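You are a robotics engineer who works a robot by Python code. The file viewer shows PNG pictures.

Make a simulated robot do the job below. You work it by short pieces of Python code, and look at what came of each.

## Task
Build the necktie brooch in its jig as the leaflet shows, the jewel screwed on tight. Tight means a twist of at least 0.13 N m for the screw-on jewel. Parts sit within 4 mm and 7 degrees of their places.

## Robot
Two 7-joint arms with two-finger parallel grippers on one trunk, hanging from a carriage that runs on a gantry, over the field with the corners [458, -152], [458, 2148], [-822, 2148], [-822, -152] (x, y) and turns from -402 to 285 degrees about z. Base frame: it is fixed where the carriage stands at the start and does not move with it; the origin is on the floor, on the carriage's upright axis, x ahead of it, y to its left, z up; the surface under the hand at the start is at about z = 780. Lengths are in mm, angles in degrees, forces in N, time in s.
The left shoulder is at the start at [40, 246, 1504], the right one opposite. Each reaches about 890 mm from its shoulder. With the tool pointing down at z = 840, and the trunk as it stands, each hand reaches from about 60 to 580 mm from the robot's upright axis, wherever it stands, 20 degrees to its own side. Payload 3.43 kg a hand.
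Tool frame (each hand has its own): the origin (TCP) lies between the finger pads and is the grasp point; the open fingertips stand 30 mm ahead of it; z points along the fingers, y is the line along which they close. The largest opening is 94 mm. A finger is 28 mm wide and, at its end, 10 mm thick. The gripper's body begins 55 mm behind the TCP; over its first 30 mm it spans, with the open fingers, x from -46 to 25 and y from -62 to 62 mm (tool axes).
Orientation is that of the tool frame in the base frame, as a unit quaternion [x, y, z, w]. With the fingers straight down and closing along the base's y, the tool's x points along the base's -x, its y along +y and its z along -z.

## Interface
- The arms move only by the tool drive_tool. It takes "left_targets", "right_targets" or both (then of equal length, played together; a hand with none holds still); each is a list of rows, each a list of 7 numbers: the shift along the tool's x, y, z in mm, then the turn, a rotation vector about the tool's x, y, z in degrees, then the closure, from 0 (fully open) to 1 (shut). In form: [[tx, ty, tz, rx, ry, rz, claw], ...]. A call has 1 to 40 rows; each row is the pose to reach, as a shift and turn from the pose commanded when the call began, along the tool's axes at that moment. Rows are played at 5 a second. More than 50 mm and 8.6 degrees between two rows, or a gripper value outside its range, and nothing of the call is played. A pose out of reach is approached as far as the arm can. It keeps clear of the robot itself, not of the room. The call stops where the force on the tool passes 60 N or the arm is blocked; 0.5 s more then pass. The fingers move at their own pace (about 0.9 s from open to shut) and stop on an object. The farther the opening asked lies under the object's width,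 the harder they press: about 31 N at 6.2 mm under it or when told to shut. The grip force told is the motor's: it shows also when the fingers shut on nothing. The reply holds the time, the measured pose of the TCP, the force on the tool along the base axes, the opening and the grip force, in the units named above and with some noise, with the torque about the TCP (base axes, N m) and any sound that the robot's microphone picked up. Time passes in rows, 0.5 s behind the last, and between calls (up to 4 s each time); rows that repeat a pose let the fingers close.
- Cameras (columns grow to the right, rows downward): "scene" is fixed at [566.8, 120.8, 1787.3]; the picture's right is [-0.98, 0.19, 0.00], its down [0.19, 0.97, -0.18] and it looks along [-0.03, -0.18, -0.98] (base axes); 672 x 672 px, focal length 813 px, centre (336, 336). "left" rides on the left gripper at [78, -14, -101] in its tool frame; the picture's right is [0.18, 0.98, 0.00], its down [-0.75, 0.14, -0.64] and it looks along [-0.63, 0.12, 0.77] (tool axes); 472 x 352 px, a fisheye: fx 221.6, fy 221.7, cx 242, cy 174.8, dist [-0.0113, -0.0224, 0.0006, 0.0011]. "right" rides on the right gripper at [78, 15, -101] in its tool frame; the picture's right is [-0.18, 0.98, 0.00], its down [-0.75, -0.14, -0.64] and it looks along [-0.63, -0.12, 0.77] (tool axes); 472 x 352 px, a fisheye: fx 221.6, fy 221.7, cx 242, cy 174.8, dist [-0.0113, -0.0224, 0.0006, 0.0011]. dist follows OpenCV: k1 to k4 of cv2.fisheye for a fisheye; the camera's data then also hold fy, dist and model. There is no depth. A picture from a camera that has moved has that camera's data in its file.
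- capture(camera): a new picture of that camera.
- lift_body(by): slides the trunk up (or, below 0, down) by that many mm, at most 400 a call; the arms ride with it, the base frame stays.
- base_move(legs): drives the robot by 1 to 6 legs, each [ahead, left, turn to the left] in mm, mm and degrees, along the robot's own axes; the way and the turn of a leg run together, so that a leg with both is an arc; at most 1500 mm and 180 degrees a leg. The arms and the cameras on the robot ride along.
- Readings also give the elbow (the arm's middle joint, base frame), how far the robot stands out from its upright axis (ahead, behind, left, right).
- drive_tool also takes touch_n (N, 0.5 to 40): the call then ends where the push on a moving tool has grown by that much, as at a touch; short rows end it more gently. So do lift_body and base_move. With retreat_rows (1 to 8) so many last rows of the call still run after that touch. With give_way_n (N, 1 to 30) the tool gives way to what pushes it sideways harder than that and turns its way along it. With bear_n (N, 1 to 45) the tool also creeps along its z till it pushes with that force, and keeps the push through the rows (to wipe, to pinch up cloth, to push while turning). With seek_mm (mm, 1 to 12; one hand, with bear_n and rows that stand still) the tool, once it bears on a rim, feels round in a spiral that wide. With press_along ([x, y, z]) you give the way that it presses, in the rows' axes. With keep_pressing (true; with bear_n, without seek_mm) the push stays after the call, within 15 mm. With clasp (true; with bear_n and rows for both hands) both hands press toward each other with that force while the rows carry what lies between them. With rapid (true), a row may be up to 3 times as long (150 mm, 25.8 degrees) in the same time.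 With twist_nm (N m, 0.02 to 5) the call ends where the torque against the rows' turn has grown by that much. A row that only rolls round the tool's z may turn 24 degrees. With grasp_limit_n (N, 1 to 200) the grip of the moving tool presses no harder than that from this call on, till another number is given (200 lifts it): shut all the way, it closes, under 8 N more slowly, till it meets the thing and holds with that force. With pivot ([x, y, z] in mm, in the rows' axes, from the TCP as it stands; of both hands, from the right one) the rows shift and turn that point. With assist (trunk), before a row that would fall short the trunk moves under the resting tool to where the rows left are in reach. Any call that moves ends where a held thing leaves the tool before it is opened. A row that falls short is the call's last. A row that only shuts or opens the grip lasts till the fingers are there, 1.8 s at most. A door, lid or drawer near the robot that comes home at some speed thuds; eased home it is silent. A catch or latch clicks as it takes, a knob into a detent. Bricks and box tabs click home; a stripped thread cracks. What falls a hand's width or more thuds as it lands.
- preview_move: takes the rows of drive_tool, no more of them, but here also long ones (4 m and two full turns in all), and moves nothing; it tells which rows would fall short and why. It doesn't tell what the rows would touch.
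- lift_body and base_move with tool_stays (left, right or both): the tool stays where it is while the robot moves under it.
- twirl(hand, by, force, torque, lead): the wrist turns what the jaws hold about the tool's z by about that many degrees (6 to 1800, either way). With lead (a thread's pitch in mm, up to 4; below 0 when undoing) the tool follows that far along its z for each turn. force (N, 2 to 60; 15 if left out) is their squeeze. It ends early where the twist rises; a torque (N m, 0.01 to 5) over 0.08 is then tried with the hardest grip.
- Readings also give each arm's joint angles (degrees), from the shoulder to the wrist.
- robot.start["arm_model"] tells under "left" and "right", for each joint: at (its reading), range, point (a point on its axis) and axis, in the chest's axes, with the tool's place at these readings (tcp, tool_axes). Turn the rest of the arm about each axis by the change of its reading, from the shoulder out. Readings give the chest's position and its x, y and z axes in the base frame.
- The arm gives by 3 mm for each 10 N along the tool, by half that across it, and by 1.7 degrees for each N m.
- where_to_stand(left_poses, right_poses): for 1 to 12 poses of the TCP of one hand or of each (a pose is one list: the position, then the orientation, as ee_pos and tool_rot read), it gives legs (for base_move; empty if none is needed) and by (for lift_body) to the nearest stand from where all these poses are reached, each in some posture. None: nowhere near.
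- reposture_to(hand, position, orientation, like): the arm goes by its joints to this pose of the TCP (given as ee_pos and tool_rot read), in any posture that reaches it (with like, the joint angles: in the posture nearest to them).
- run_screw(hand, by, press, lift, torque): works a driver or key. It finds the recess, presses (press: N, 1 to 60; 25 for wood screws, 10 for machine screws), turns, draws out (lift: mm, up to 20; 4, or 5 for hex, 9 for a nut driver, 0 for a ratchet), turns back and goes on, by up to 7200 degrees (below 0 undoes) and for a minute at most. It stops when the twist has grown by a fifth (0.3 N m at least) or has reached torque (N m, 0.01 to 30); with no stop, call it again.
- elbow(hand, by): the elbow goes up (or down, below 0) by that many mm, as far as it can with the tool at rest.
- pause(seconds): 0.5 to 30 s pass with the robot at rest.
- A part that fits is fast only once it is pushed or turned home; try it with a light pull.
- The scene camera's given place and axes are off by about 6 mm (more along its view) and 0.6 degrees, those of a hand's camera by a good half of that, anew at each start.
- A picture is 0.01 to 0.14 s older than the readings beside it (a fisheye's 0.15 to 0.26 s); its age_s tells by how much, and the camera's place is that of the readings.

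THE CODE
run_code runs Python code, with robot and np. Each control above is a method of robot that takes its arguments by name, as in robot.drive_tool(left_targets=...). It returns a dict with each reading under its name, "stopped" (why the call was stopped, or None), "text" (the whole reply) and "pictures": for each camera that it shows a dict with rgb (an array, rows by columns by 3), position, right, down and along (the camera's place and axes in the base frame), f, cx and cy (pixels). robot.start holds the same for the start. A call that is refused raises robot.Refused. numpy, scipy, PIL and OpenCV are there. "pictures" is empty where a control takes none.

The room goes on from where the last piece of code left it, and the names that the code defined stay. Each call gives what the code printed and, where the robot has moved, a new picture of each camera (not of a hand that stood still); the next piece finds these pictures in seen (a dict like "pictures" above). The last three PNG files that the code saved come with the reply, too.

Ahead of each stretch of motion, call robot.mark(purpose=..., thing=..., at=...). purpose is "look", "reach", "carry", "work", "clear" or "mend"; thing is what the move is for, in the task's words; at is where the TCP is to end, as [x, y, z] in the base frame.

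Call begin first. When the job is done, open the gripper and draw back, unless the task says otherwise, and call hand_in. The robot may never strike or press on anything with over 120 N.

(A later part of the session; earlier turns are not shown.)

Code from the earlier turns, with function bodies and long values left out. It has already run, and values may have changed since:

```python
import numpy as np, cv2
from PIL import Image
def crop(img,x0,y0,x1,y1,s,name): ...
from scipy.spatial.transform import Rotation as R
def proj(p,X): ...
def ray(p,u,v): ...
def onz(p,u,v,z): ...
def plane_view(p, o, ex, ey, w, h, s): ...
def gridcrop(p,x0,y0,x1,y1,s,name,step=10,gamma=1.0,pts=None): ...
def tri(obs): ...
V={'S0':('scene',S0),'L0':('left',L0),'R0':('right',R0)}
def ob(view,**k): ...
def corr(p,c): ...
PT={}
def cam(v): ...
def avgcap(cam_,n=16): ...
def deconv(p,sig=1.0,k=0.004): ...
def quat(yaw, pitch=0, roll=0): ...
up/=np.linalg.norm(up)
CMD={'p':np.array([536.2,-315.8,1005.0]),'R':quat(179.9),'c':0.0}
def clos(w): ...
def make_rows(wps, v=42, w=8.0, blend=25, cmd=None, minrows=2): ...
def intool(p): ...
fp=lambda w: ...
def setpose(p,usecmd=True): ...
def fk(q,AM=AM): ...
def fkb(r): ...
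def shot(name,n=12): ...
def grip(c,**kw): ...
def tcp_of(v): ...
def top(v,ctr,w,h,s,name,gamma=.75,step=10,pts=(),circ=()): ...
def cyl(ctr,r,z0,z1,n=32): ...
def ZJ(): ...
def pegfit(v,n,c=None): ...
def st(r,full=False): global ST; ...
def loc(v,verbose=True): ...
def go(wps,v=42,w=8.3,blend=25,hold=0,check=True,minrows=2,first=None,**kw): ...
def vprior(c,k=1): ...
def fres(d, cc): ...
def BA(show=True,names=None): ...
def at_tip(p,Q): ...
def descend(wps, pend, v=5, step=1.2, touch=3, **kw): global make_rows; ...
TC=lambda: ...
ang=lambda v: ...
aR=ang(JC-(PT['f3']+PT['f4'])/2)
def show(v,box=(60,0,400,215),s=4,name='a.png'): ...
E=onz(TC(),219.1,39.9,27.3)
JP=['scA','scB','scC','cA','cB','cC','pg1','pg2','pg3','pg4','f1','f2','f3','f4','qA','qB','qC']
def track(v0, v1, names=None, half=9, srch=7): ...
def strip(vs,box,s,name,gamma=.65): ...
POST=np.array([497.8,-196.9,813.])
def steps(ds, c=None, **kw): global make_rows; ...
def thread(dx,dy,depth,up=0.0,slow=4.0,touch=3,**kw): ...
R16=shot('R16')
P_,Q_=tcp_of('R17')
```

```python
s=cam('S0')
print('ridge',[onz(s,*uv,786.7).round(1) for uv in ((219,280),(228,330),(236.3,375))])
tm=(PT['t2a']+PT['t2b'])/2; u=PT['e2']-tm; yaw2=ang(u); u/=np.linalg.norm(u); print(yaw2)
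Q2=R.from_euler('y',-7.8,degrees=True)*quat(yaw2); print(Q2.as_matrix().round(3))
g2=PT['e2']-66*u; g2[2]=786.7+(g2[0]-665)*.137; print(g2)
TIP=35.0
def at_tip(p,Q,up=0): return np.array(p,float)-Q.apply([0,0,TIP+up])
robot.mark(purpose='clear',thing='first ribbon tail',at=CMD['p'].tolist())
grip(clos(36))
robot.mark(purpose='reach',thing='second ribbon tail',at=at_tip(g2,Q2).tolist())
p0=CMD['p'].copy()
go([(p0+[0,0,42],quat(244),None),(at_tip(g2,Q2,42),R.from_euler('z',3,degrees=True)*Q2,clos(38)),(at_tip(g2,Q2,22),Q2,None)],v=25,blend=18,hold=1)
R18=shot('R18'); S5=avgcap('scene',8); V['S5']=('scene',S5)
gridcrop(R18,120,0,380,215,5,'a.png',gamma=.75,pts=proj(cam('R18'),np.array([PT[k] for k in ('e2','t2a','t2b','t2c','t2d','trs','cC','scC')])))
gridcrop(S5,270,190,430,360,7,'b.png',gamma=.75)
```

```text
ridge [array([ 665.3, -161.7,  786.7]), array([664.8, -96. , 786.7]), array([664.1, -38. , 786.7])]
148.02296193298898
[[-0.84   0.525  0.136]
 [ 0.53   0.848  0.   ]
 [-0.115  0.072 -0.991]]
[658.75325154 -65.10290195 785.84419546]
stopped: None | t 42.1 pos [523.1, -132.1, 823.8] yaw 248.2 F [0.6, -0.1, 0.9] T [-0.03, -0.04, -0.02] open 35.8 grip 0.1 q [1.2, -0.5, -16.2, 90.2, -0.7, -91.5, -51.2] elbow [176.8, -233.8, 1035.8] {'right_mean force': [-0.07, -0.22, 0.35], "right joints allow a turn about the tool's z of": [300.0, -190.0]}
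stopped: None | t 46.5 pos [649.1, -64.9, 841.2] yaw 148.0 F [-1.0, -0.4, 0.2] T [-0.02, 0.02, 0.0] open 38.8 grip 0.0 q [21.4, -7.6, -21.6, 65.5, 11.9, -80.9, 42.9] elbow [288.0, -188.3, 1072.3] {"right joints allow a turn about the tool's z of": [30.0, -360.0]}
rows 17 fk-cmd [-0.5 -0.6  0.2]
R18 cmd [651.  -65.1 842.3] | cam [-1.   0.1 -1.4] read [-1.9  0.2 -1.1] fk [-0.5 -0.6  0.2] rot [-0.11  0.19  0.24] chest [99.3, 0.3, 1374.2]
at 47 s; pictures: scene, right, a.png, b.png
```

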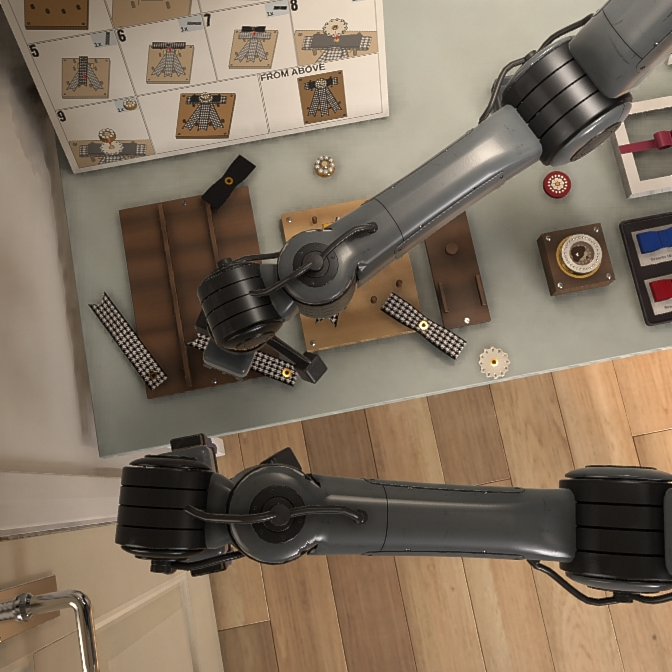

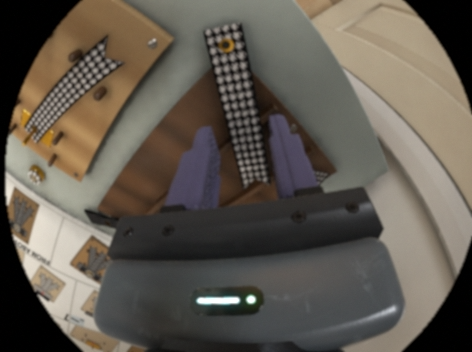

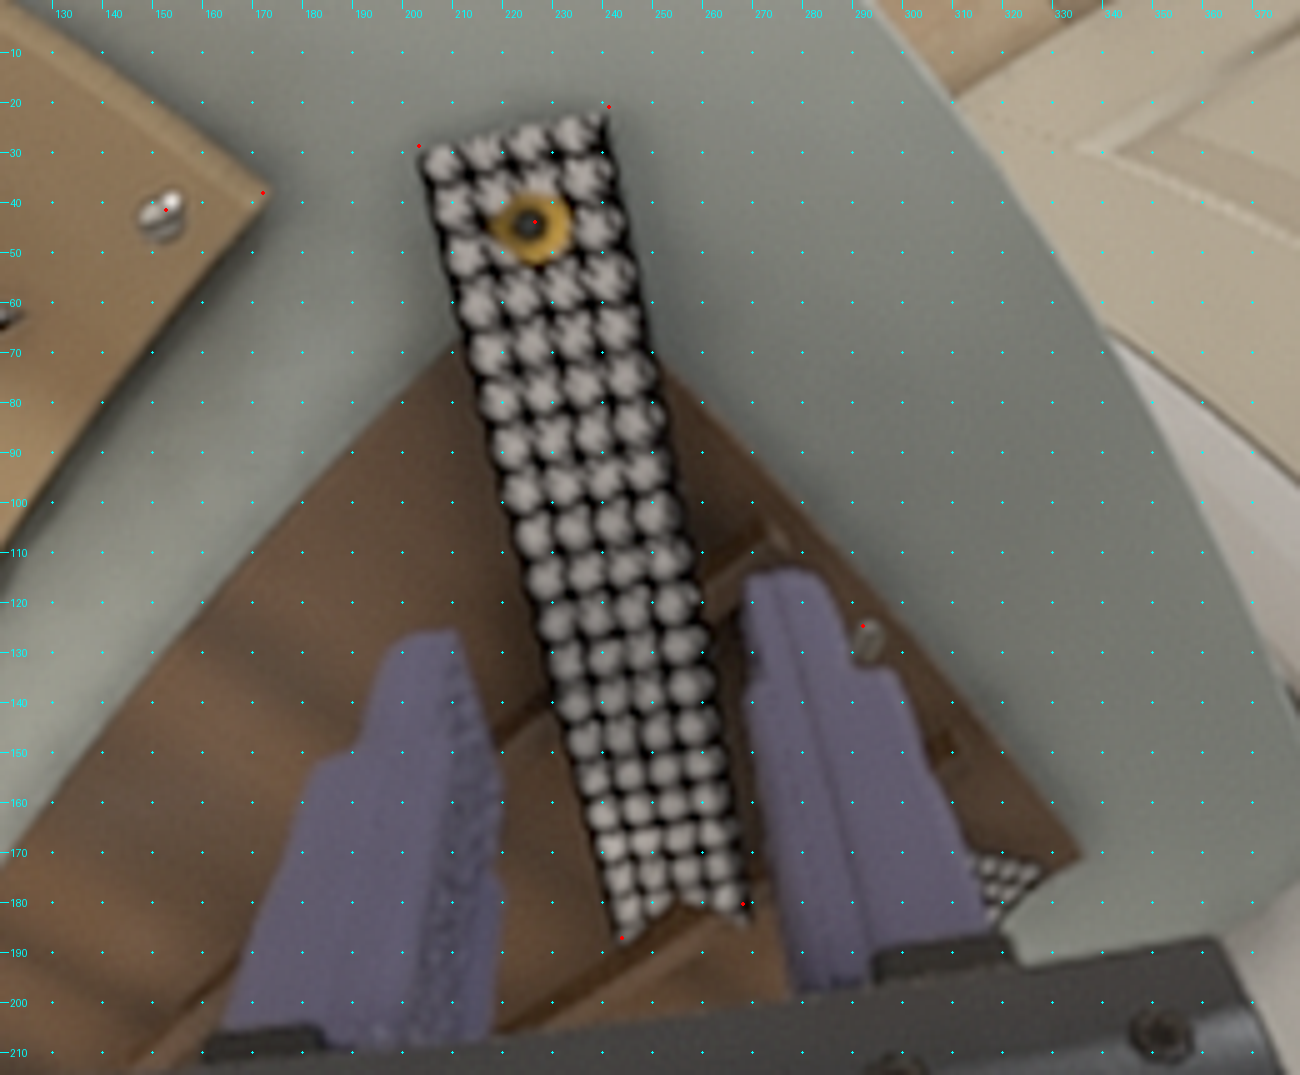

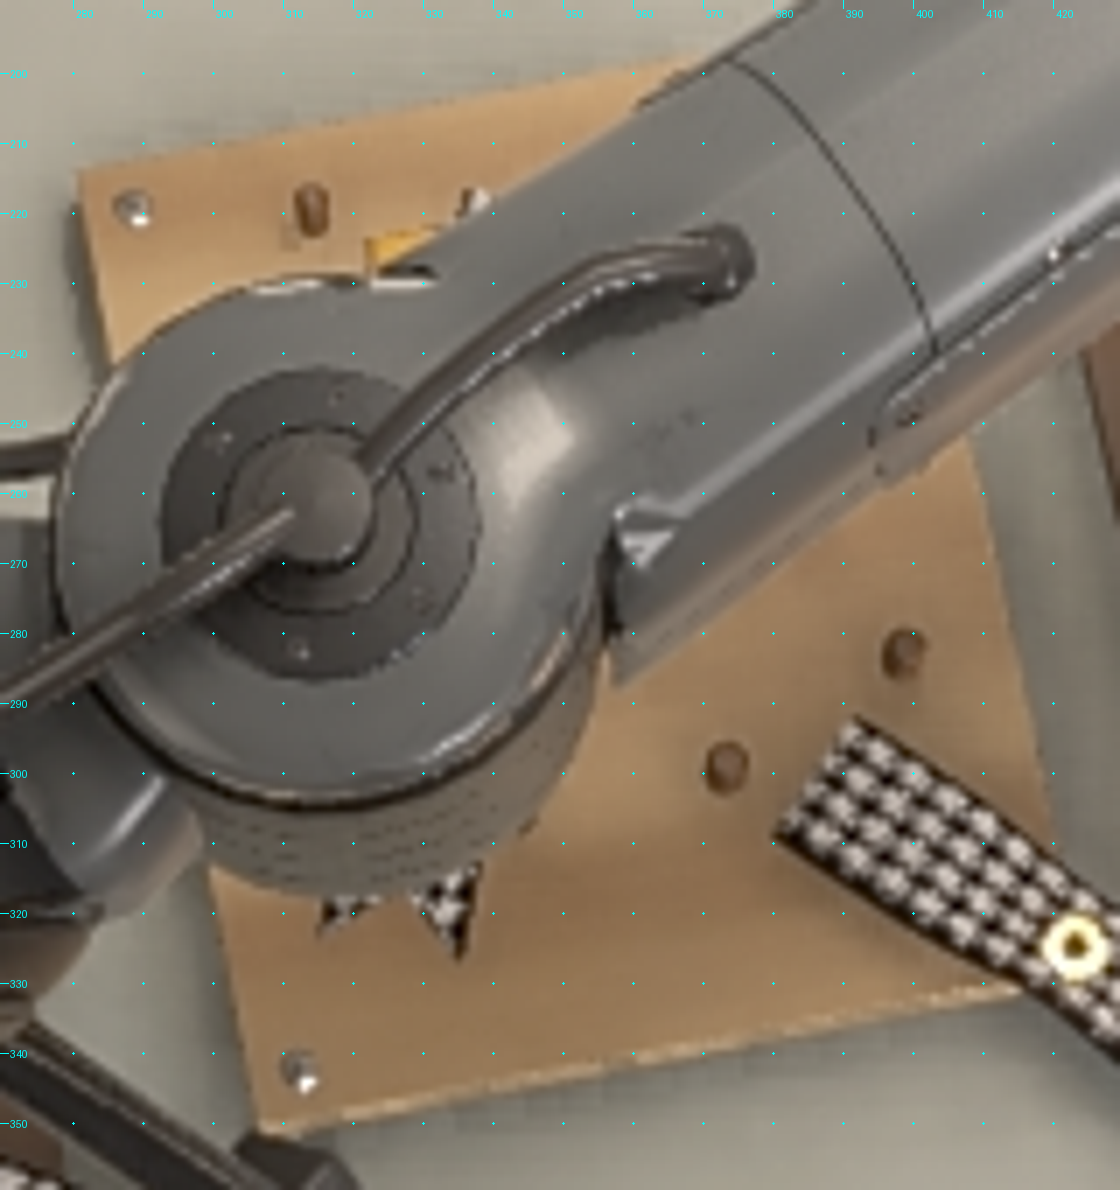

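```python
ob('R18',e2=(225.6,44.6),t2c=(202.4,29.8),t2d=(240.6,21.4),t2a=(243.3,188.8),t2b=(269.6,185),scC=(152,42.8),trs=(293.3,127.5),trC=(336.5,170.3),rg=(274.2,107))
ob('S0',trC=(146.6,398.6),rg=(236.5,376))
ob('L0',rg=(158.5,83.7))
gridcrop(R18,0,20,140,200,7,'a.png',gamma=.75,pts=proj(cam('R18'),np.array([PT[k] for k in JP]+[POST])))
BA(names=['e2','t2a','t2b','t2c','t2d','trs','trC','rg','cA'])
P_,Q_=tcp_of('R18'); print([Q_.inv().apply(PT[k]-P_).round(1) for k in ('e2','t2a','t2b','t2c','t2d','rg')])
Image.fromarray(plane_view(cam('R18'),np.array([617,-343,779])+up*151,[-1,0,0],-up,430,310,2.5)).save('b.png')
```

```text
scene [ 3.44  1.13  4.29  0.09 -0.32  0.13] +- [2.52 2.75 2.16 0.15 0.14 0.12]
left [ 1.14  1.2   1.79 -0.11  0.22  0.22] +- [1.43 1.55 1.73 0.21 0.21 0.21]
right [ 0.25  0.32 -1.71 -0.23 -0.29 -0.17] +- [0.27 0.69 0.76 0.1  0.1  0.1 ]
finger dx,dz [2.48 0.07]
cA [ 573.4 -233.   788.1] [0.4 0.3 1.1] {}
e2 [603.  -30.5 782.5] [0.5 0.5 1.1] {}
trs [693.6 -37.9 781.1] [0.8 0.7 1.5] {}
t2a [ 704.5 -108.   799.1] [0.7 0.7 1.5] {}
t2b [716.8 -86.5 801.2] [0.8 0.7 1.4] {}
t2c [584.4 -34.2 777.7] [0.5 0.5 1.2] {}
t2d [597.8 -12.  780.5] [0.5 0.5 1.2] {}
bwb [473.7 -84.6 794.7] [0.4 0.5 1.2] {'R13': [1.1, 0.8]}
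pB [ 472.7 -217.2  790.5] [0.4 0.4 1.3] {'R0': [-1.2, 0.8]}
kA [ 524.5 -184.8  787.8] [0.5 0.3 1.3] {'R2': [0.2, -1.3]}
tsB [ 338.6 -246.4  778.6] [0.5 0.5 1.5] {'R0': [0.2, -1.4]}
qB [ 473.  -208.4  789.7] [0.3 0.3 2. ] {'R13': [0.3, 1.7], 'R16': [-0.1, -1.3], 'R17': [-0.2, -1.3]}
trC [779.3 -31.7 778.6] [0.9 0.8 1.5] {}
rg [664.1 -37.5 784.4] [0.7 0.6 1.6] {'L0': [1.9, 0.4]}
R0 [ 438.8 -314.4 1005.1] [1.4 0.8 0.8] [-0.01  0.05  0.03]
R1 [ 536.5 -314.6 1004.1] [-0.9  1.2 -1.3] [ 0.18  0.22 -0.03]
R2 [ 496.1 -204.4  865.5] [0.2 0.2 0. ] [-0.02 -0.09 -0.11]
R3 [ 501.2 -205.6  828.7] [-0.   0.6 -0.3] [-0.06  0.12 -0.06]
R5 [ 501.2 -231.8  849.5] [ 0.7  2.4 -1. ] [-0.12 -0.23 -0.08]
R6 [ 499.4 -199.5  834.9] [-1.3 -1.6 -0.7] [ 0.18  0.07 -1.82]
R7 [ 496.2 -196.5  828.1] [-0.4 -0.6 -0.6] [-0.06  0.02  0.2 ]
R8 [ 497.2 -197.8  828.6] [ 0.1 -0.2 -0.1] [-0.05  0.05  0.14]
R9 [ 494.8 -197.3  823.3] [-0.3 -0.5 -0.1] [-0.04  0.01  0.21]
R10 [ 322.5 -189.7  839.2] [ 0.1 -1.2  0.6] [-0.15  0.02  0.02]
R11 [ 312.9 -183.6  809.8] [-0.3 -0.1 -0.6] [-0.01 -0.01  0.07]
R12 [ 314.  -185.7  810.3] [-0.3  0.5  0. ] [ 0.05  0.03 -0.15]
R13 [ 524.9 -132.9  849.4] [ 0.  -1.1  1.5] [ 0.04 -0.13  0.35]
R14 [ 523.7 -131.   845. ] [ 0.3 -0.6  0. ] [ 0.   -0.02 -0.08]
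R15 [ 522.6 -129.7  842.9] [-0.1  0.3 -0.4] [ 0.01 -0.02 -0.01]
R16 [ 523.6 -131.3  824.7] [-0.1 -0.1  0.9] [ 0.02 -0.03 -0.07]
R17 [ 523.7 -131.5  823.6] [-0.2  0.  -0.2] [ 0.03  0.07 -0.05]
R18 [650.3 -64.8 841.5] [ 0.1  0.5 -0.3] [0.08 0.04 0.  ]
[array([64.5,  0.4, 52.3]), array([-63.7, -11.3,  49.2]), array([-63. ,  13.5,  48.8]), array([ 78.8, -12.8,  54.6]), array([78.9, 13.3, 53.6]), array([ 9.1, 26.5, 58.5])]
at 47 s; pictures: a.png, b.png
```

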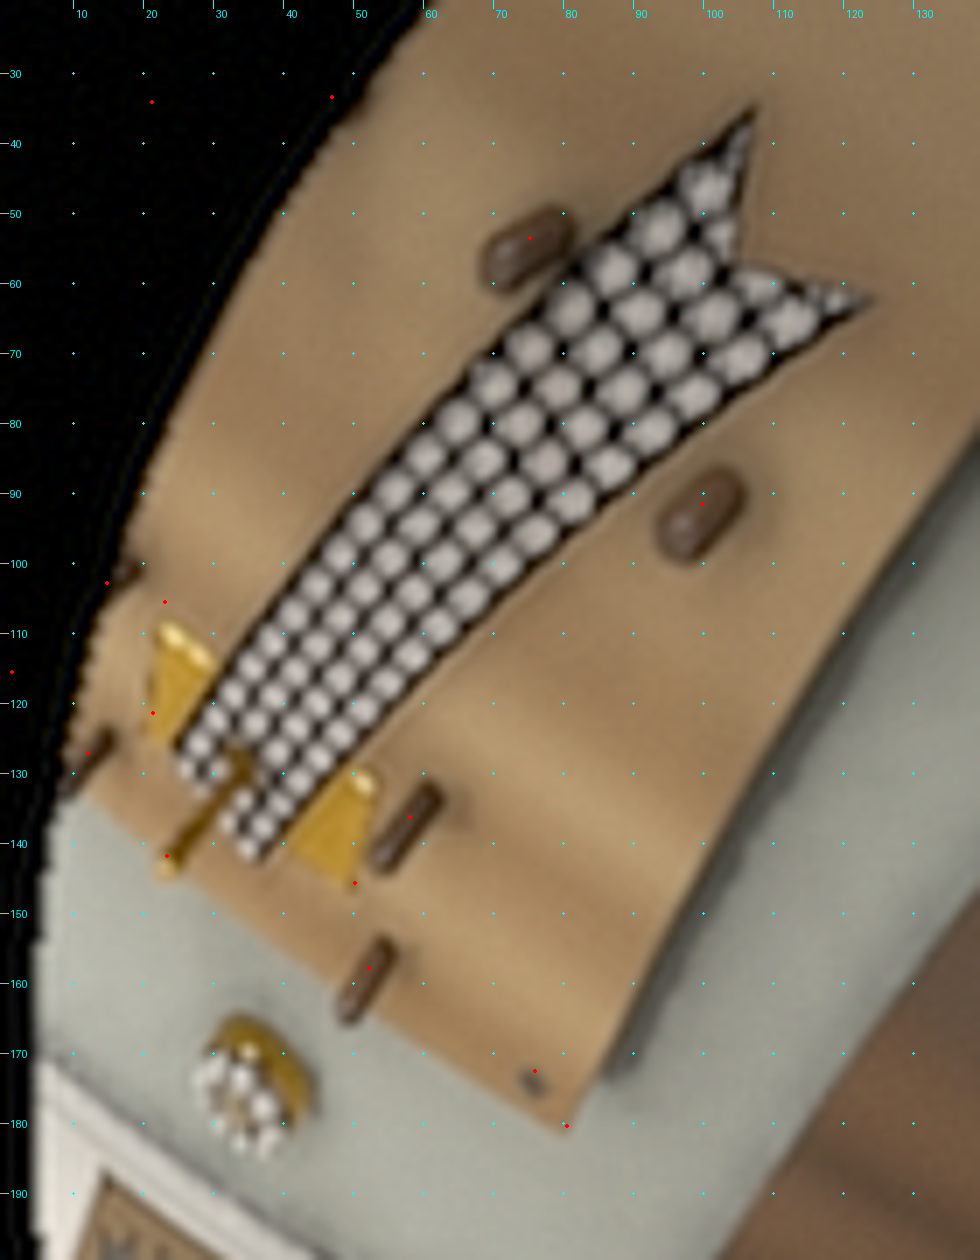

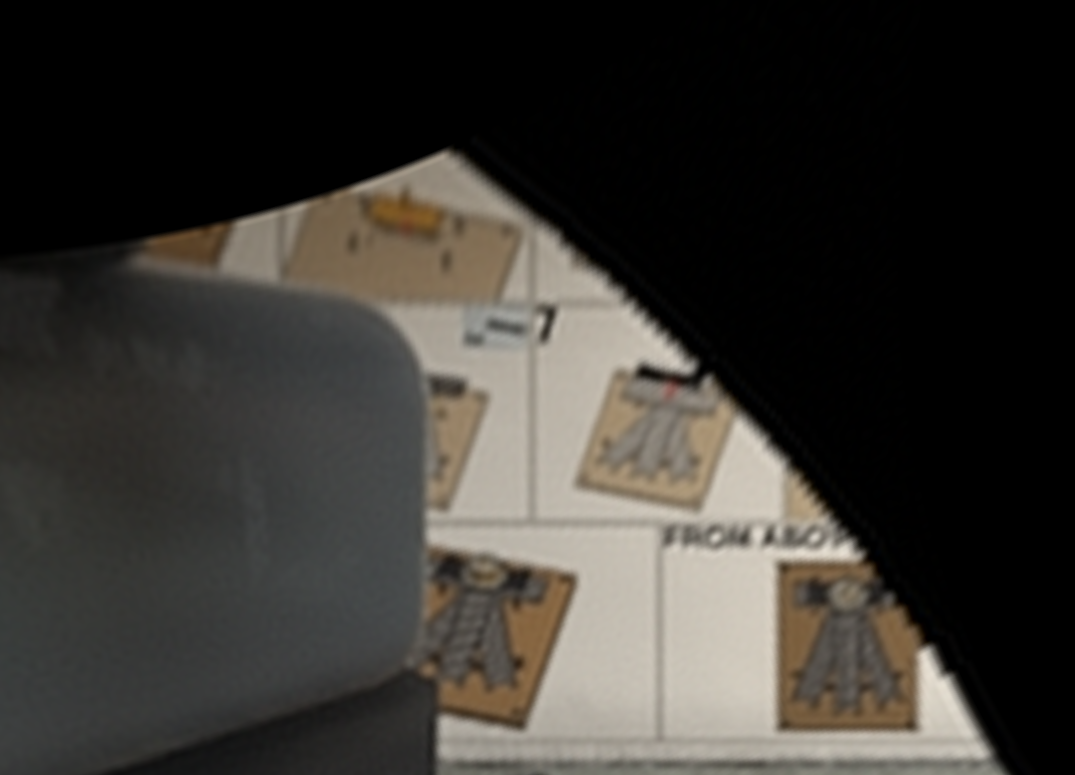

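```python
Q2=R.from_euler('y',-9.6,degrees=True)*quat(148.4)
gt=P_+Q_.apply([0,0.7,51.0])   # top of the tail at the grasp
off=CMD['p']-P_; print(gt,off)
off[:2]*=.5
r=descend([(gt+off-Q2.apply([0,0,37]),Q2,clos(34))],gt+off-Q2.apply([0,0,26]),step=1.1)
R19=shot('R19'); track('R18','R19',['e2','t2a','t2c','t2d','scC','trC'])
P_,Q_=tcp_of('R19'); print([Q_.inv().apply(PT[k]-P_).round(1) for k in ('e2','t2a','t2b','t2c','t2d','rg')])
gridcrop(R19,150,0,340,215,5.5,'a.png',gamma=.75)
```

```text
[657.37903473 -64.23124491 791.0422346 ] [ 0.72537359 -0.27723205  0.76803494]
stopped: stopped in row 12 (right hand): the force on the tool changed by as much as was asked; the commanded pose now lies on the row's line, as far along as the tool got | t 49.5 pos [651.0, -65.1, 824.8] yaw 147.9 F [-1.2, 0.2, -0.5] T [0.0, 0.0, 0.0] open 35.7 grip 0.0 q [21.2, -7.9, -21.6, 62.5, 11.8, -76.1, 43.1] elbow [284.2, -183.6, 1073.3] {"right joints allow a turn about the tool's z of": [20.0, -360.0]}
rows 16 cmd now [652.2 -64.4 824.3]
R19 cmd [652.2 -64.4 824.3] | cam [-0.4 -0.1 -1. ] read [-1.2 -0.7  0.5] fk [-0.   0.5 -0.5] rot [ 0.11  0.25 -0.11] chest [99.3, 0.4, 1374.2]
{'scC': 0.96, 'e2': 0.95, 't2c': 0.99, 't2d': 0.98, 'trC': 0.99}
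R19 true tcp [651.45 -64.32 823.41] true-read [-0.5 -0.  -0.6] true-cmd [-0.8  0.1 -0.9] rot-cmd [ 0.13  0.35 -0.09] yaw 147.96 tip [656.27 -64.26 793.8 ]
{'scC': [0.0, -0.3], 'e2': [-0.1, 0.1], 't2c': [0.1, 0.1], 't2d': [-0.1, 0.1], 'trC': [0.1, -0.1]}
[array([64. ,  0.1, 32.6]), array([-64.2, -11.7,  32.4]), array([-63.6,  13.1,  32.4]), array([ 78.4, -13.1,  34.4]), array([78.4, 13. , 33.9]), array([ 8.7, 26. , 40.6])]
at 50 s; pictures: scene, right, a.png
```

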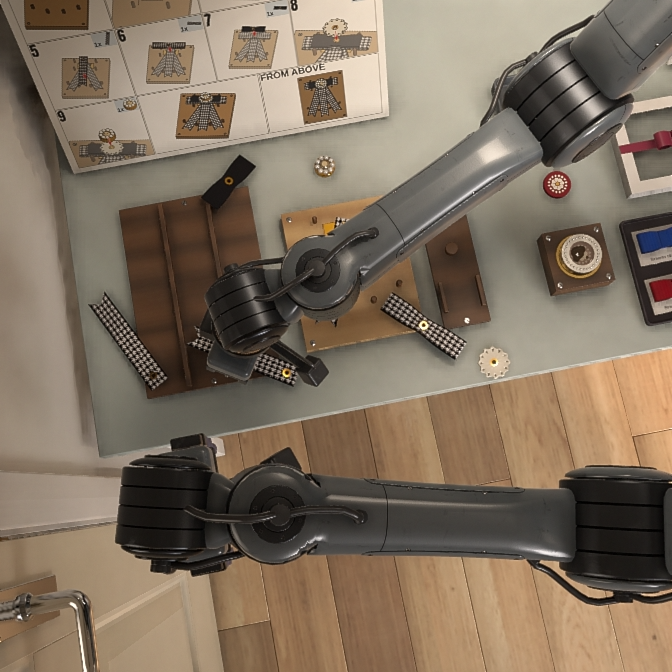

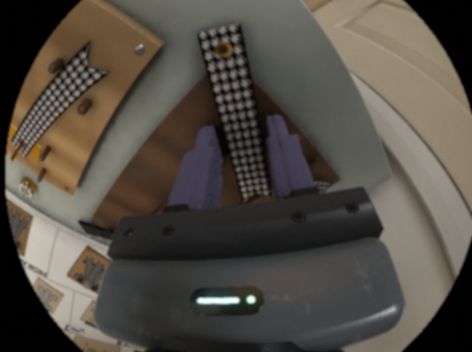

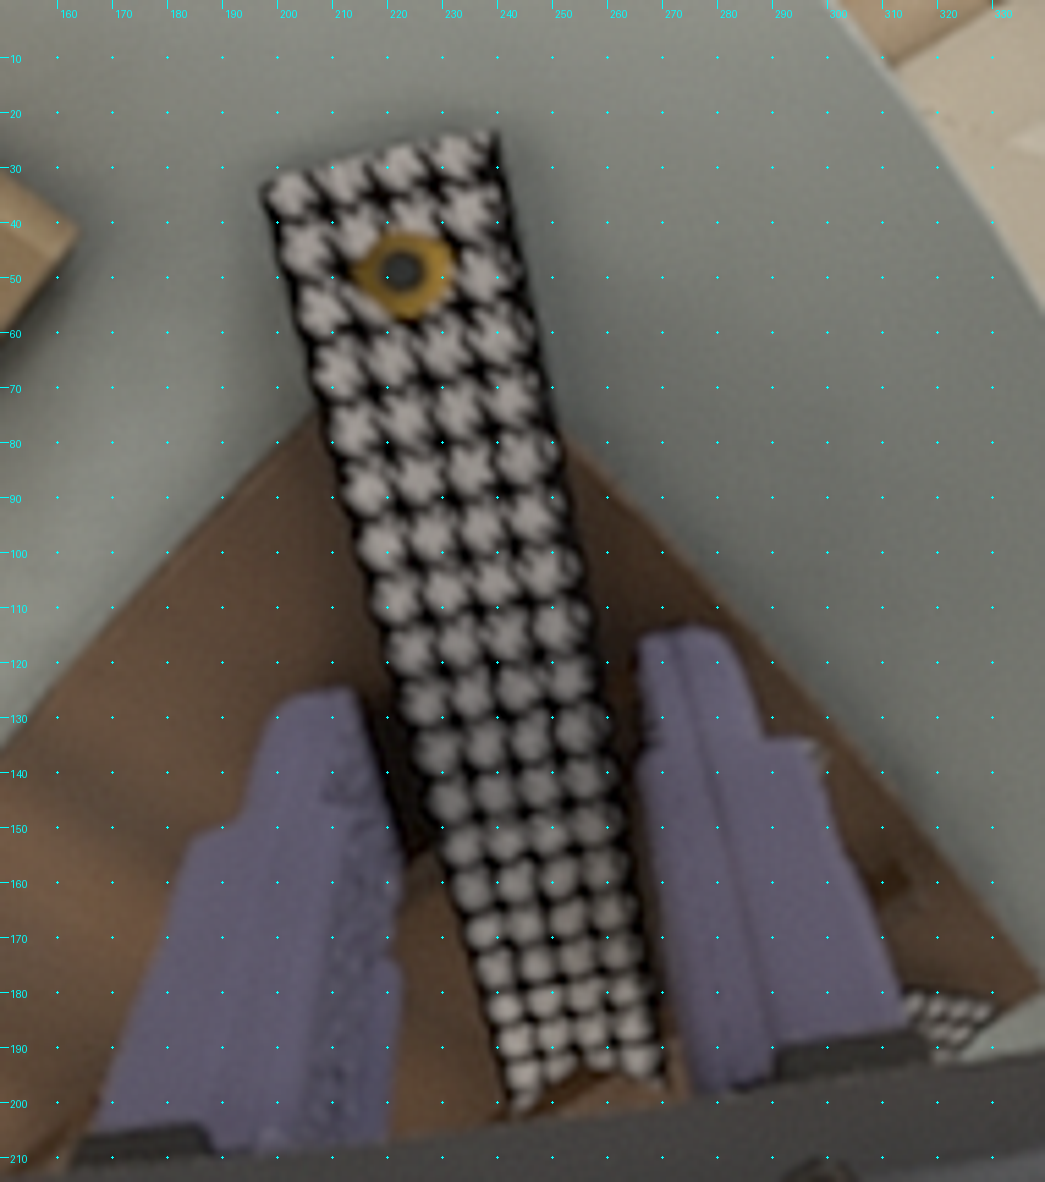

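```python
grip(1.0,grasp_limit_n=20)
R20=shot('R20',8)
gridcrop(R20,150,0,340,215,5.5,'a.png',gamma=.75)
```

```text
stopped: None | t 50.5 pos [650.9, -65.1, 824.9] yaw 147.9 F [0.3, 0.0, -0.3] T [0.0, 0.0, -0.03] open 25.5 grip 18.2 q [21.2, -7.9, -21.6, 62.5, 11.8, -76.1, 43.2] elbow [284.2, -183.6, 1073.3] {'right_mean force': [0.03, 0.2, 0.23], "right joints allow a turn about the tool's z of": [20.0, -360.0]}
R20 cmd [652.2 -64.4 824.3] | cam [-0.4 -0.2 -1. ] read [-1.3 -0.7  0.6] fk [-0.   0.5 -0.5] rot [ 0.11  0.25 -0.15] chest [99.3, 0.4, 1374.2]
at 51 s; pictures: scene, right, a.png
```

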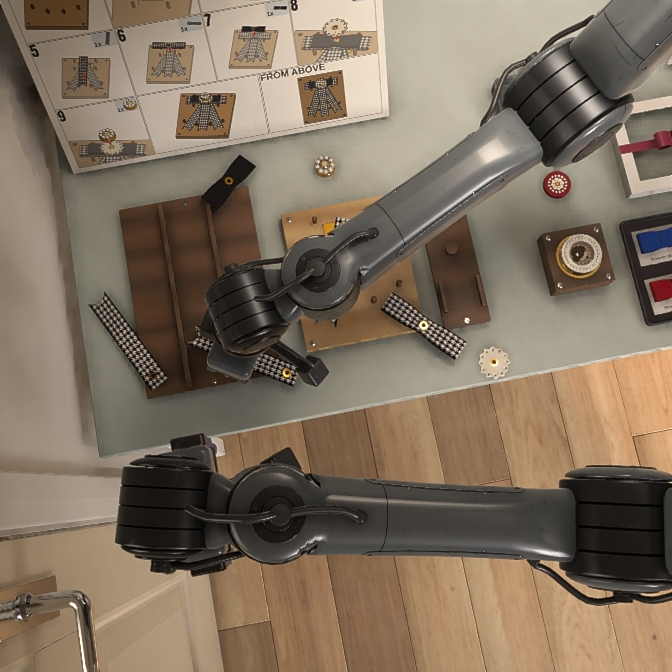

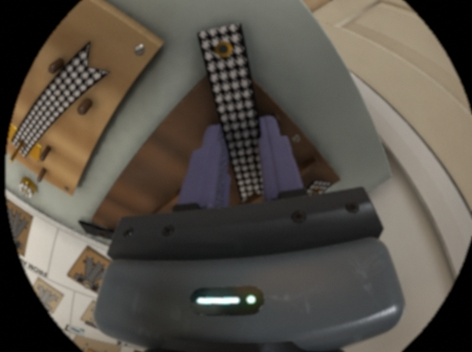

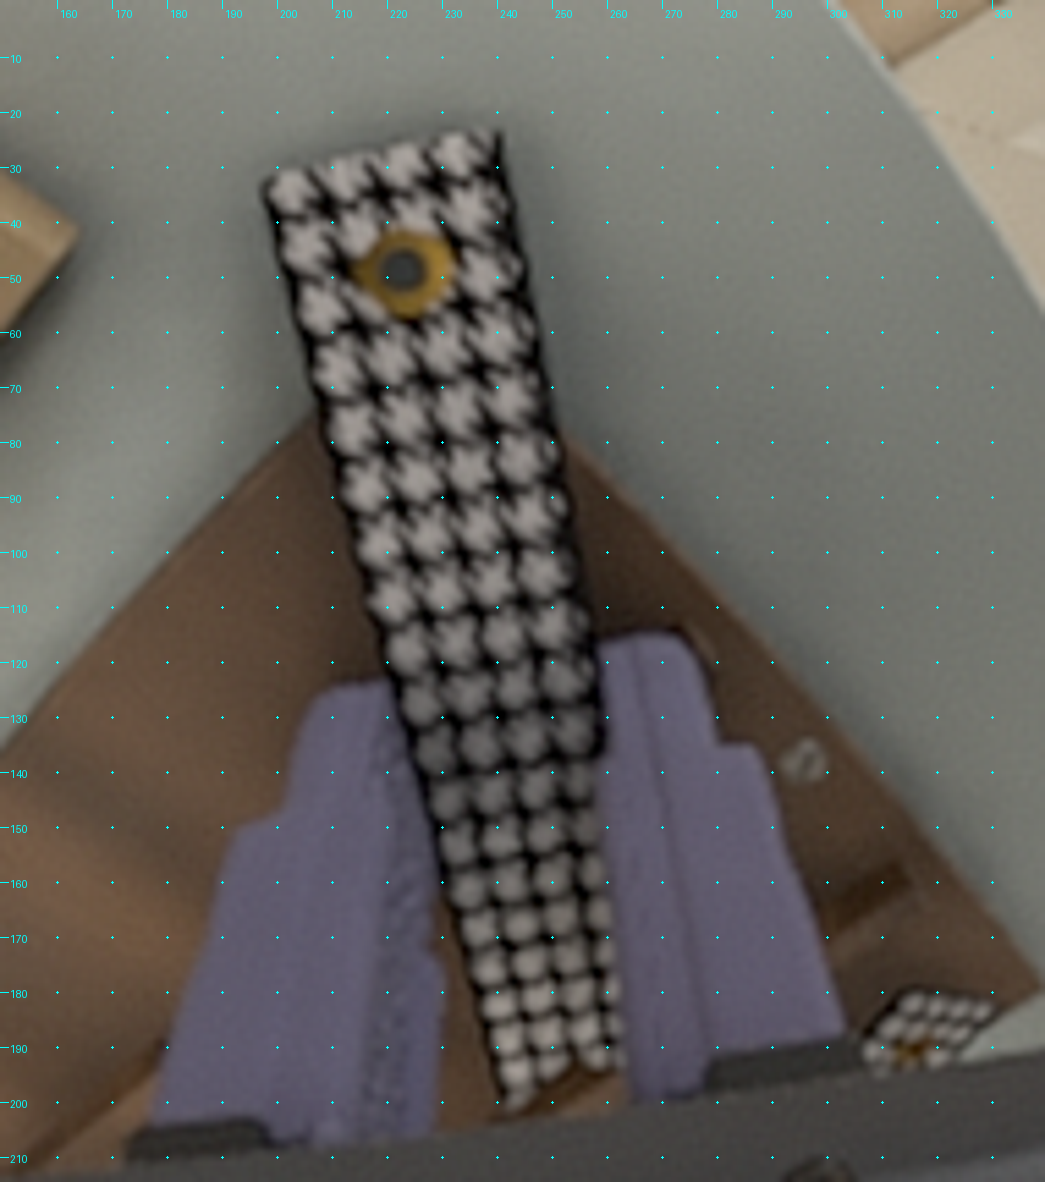

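```python
E=onz(TC(),223.0,48.8,32.6); print(E)
Q=quat(aR); tgt=np.array([POST[0],POST[1],820])-Q.apply(E); print(tgt)
robot.mark(purpose='carry',thing='second ribbon tail onto the post, right lane',at=(tgt-[0,0,24]).tolist())
p0=CMD['p'].copy()
go([(p0+[-3,0,42],R.from_euler('y',-6,degrees=True)*quat(153),None),(tgt+[0,0,12],quat(aR-3),None),(tgt,Q,None)],v=22,blend=20,hold=2)
R21=shot('R21')
show('R21')
gridcrop(R21,165,0,285,95,11,'b.png',gamma=.65,pts=proj(cam('R21'),np.array([POST])))
```

```text
[64.12257029  0.25796986 32.6       ]
[ 474.01103246 -137.35291282  852.6       ]
stopped: None | t 55.2 pos [473.2, -137.8, 852.5] yaw 291.9 F [0.7, -0.6, -0.5] T [0.01, 0.05, 0.0] open 25.5 grip 17.6 q [-3.9, -7.8, 0.3, 98.6, -57.7, -99.1, -55.3] elbow [146.4, -197.8, 1039.0] {'right_mean force': [0.19, 0.03, 0.15], "right joints allow a turn about the tool's z of": [320.0, -30.0]}
rows 23 fk-cmd [ 0.2 -0.4 -1.5]
R21 cmd [ 474.  -137.4  852.6] | cam [-1.2  1.9 -2.2] read [-0.8 -0.4 -0.1] fk [ 0.2 -0.4 -1.5] rot [ 0.09  0.25 -0.03] chest [99.3, 0.4, 1374.2]
at 55 s; pictures: scene, right, a.png, b.png
```

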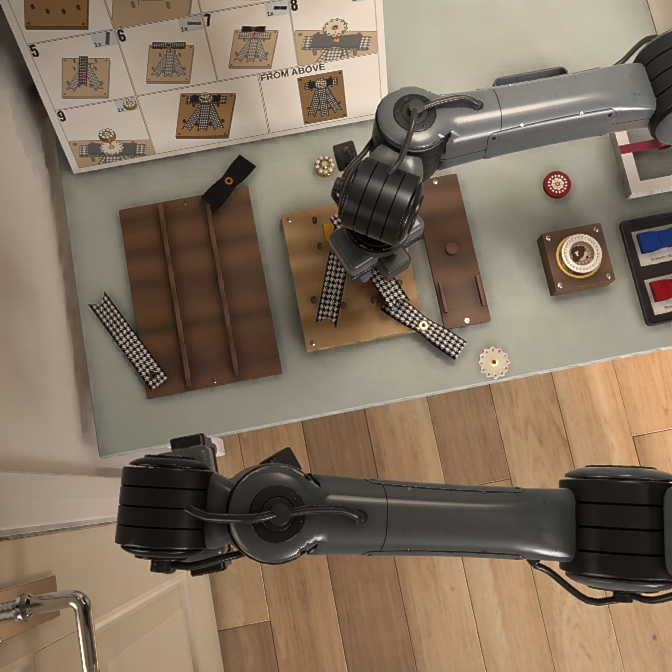

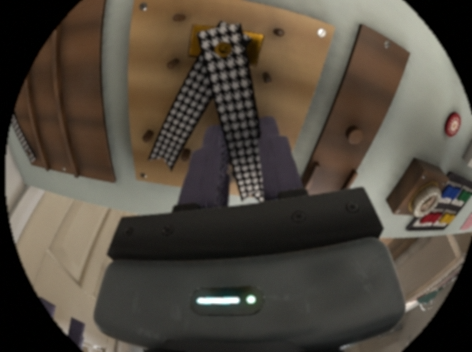

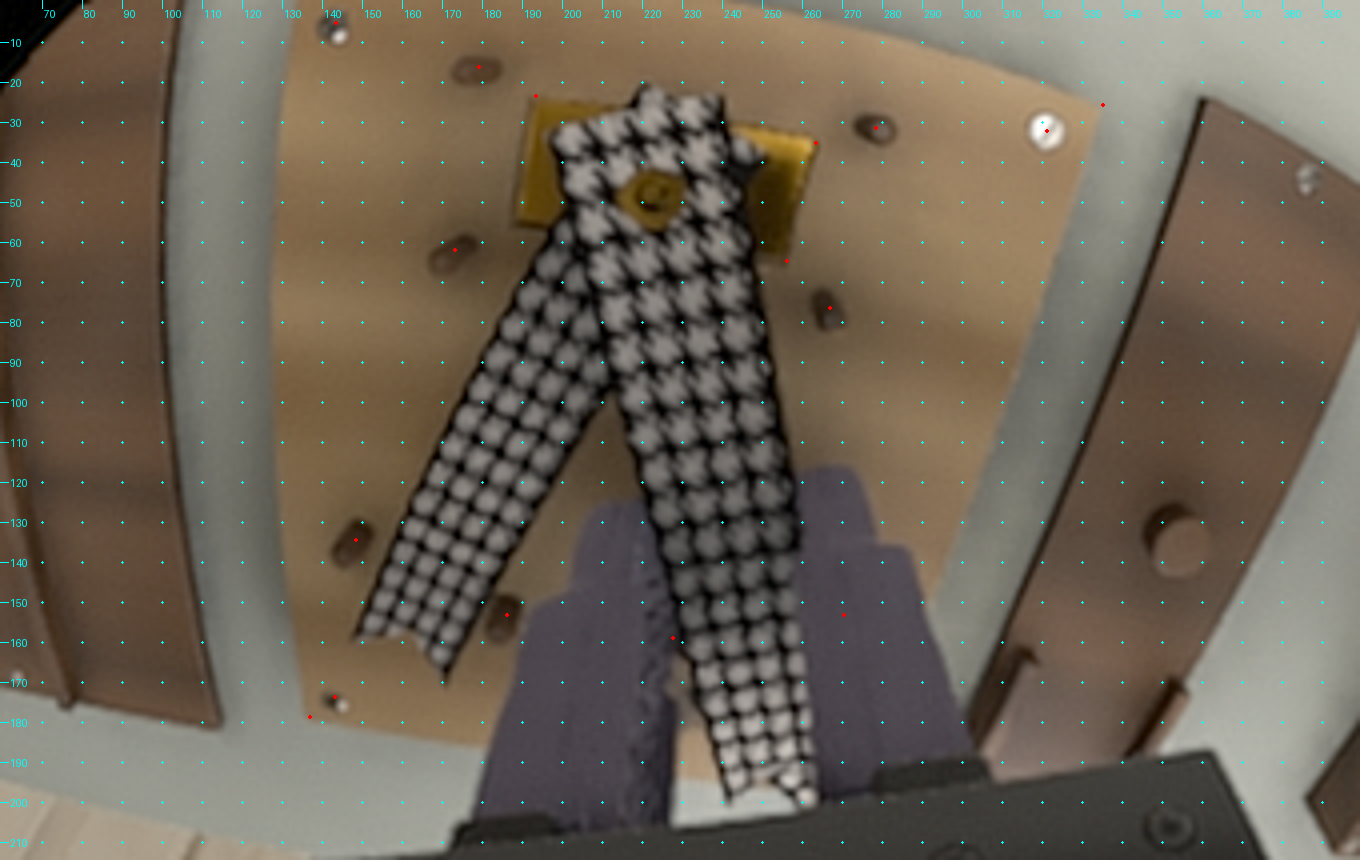

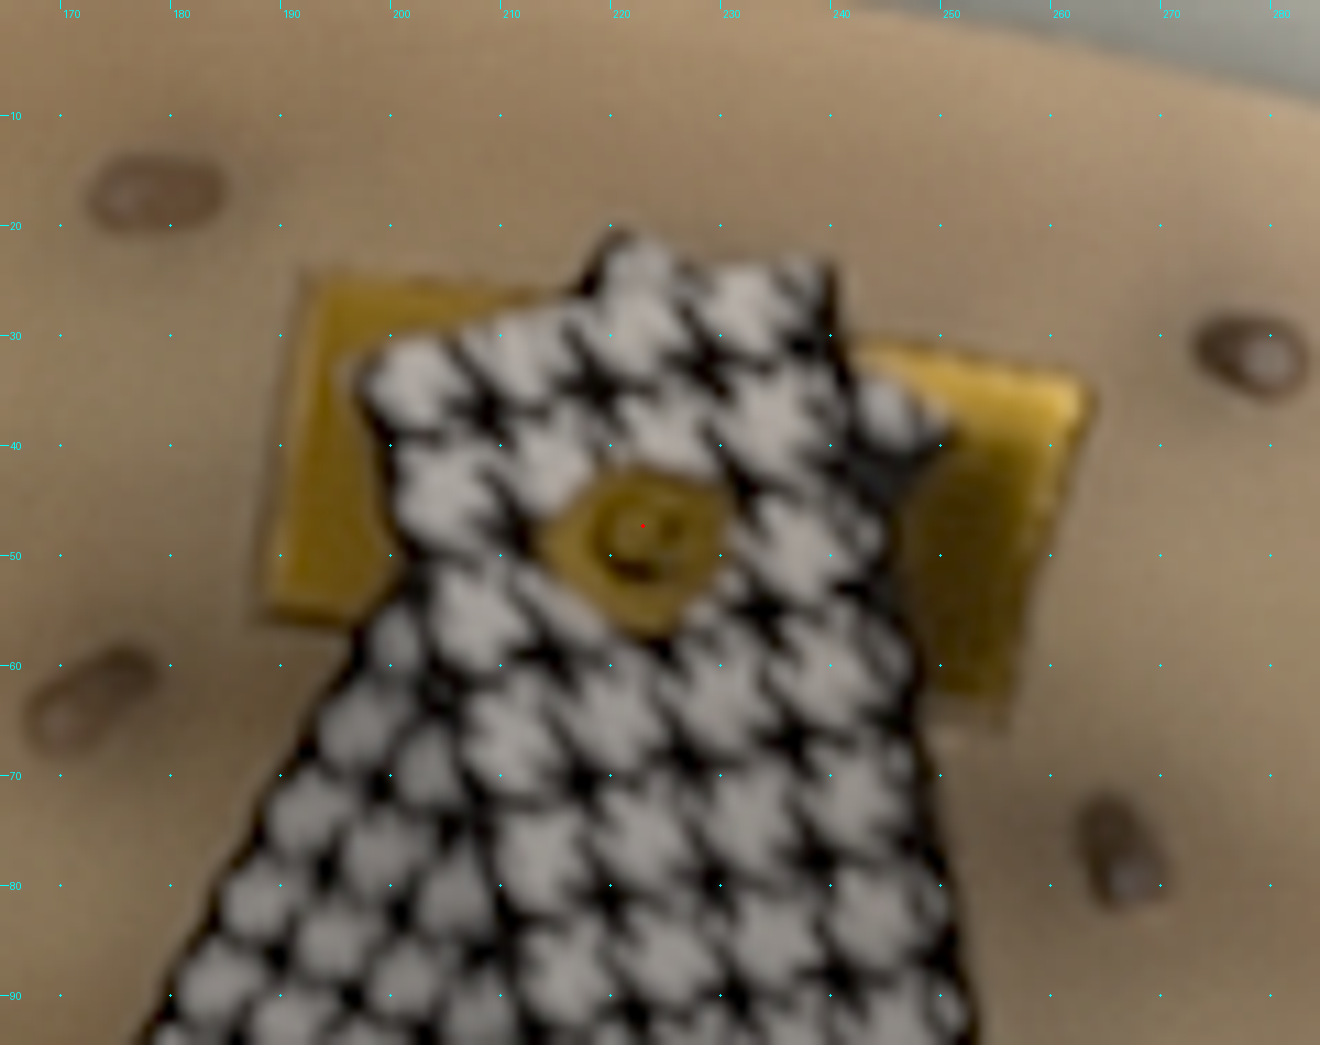

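```python
ob('R21',scA=(142.7,6.8),scB=(320.8,32.1),scC=(143,174.7),cB=(335,25.7),cC=(135.7,179.8),pg1=(178.8,17.2),pg2=(278.2,31.8),pg3=(172.6,63.3),pg4=(266.6,77),f1=(147.7,135.2),f2=(185.5,154),qA=(192.2,24.1),qB=(264,34.3),qC=(256,65.3),qD=(188,55.8),sD=(386.2,44.3),ped=(354.3,135.7))
loc('R21'); P_,Q_=tcp_of('R21'); E=onz(TC(),222.8,48.6,32.6); e=P_+Q_.apply(E); print('eyelet',e,POST-e)
d=POST-e
r=thread(d[0],d[1],26,up=-1.5,slow=6.5)
R22=shot('R22'); track('R21','R22',JP)
P_,Q_=tcp_of('R22'); print('eyelet',P_+Q_.apply(E))
show('R22')
gridcrop(R22,165,0,285,95,11,'b.png',gamma=.65,pts=proj(cam('R22'),np.array([POST])))
```

```text
R21 true tcp [ 473.63 -137.48  850.94] true-read [-0.1 -0.2 -0.6] true-cmd [-0.4 -0.1 -1.7] rot-cmd [-0.01  0.42 -0.1 ] yaw 291.91 tip [ 473.41 -137.49  820.94]
{'scA': [-0.1, -0.9], 'scB': [0.1, 0.5], 'scC': [-0.1, -0.1], 'cB': [-0.1, 0.3], 'cC': [0.9, -0.0], 'pg1': [-0.2, -0.5], 'pg2': [-0.3, -0.0], 'pg3': [0.0, -0.6], 'pg4': [-0.1, 0.1], 'f1': [0.2, 0.2], 'f2': [0.2, 0.1], 'sD': [-0.1, -0.6], 'ped': [0.2, 0.3], 'qA': [0.5, -0.1], 'qB': [-1.0, 1.4], 'qC': [-0.2, -0.0]}
eyelet [ 497.21864828 -197.1806784   818.17803804] [ 0.58135172  0.2806784  -5.17803804]
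stopped: stopped in row 18 (right hand): the force on the tool changed by as much as was asked; the commanded pose now lies on the row's line, as far along as the tool got | t 59.4 pos [472.7, -137.1, 829.3] yaw 291.9 F [-0.2, 0.8, -0.5] T [0.0, -0.06, 0.03] open 25.5 grip 17.7 q [-3.0, -3.2, -3.8, 94.8, -56.4, -94.0, -51.7] elbow [151.3, -224.0, 1034.8] {"right joints allow a turn about the tool's z of": [330.0, -140.0]}
rows 18 cmd now [ 474.6 -137.1  829.1]
R22 cmd [ 474.6 -137.1  829.1] | cam [-1.1  0.8 -0.8] read [-1.9 -0.   0.2] fk [ 0.2 -0.3 -0.1] rot [ 0.12  0.26 -0.18] chest [99.4, 0.4, 1374.2]
{'scB': 0.93, 'scC': 0.98, 'cB': 0.96, 'cC': 0.99, 'pg1': 0.94, 'pg2': 0.98, 'pg3': 0.97, 'pg4': 0.91, 'f1': 0.97, 'f2': 0.94, 'qC': 0.92}
R22 true tcp [ 473.71 -136.93  828.28] true-read [-0.4  0.1 -0.6] true-cmd [-0.9  0.1 -0.8] rot-cmd [-0.05  0.45 -0.08] yaw 291.92 tip [ 473.48 -136.96  798.28]
{'scB': [0.2, 0.6], 'scC': [0.1, -0.2], 'cB': [-0.1, -0.1], 'cC': [1.1, -0.3], 'pg1': [-0.0, -0.8], 'pg2': [-0.2, 0.1], 'pg3': [-0.0, -0.3], 'pg4': [-0.1, 0.2], 'f1': [0.1, 0.4], 'f2': [0.0, 0.4], 'qC': [-0.2, -0.2]}
eyelet [ 497.29644046 -196.64618622  795.55516563]
at 59 s; pictures: scene, right, a.png, b.png
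```

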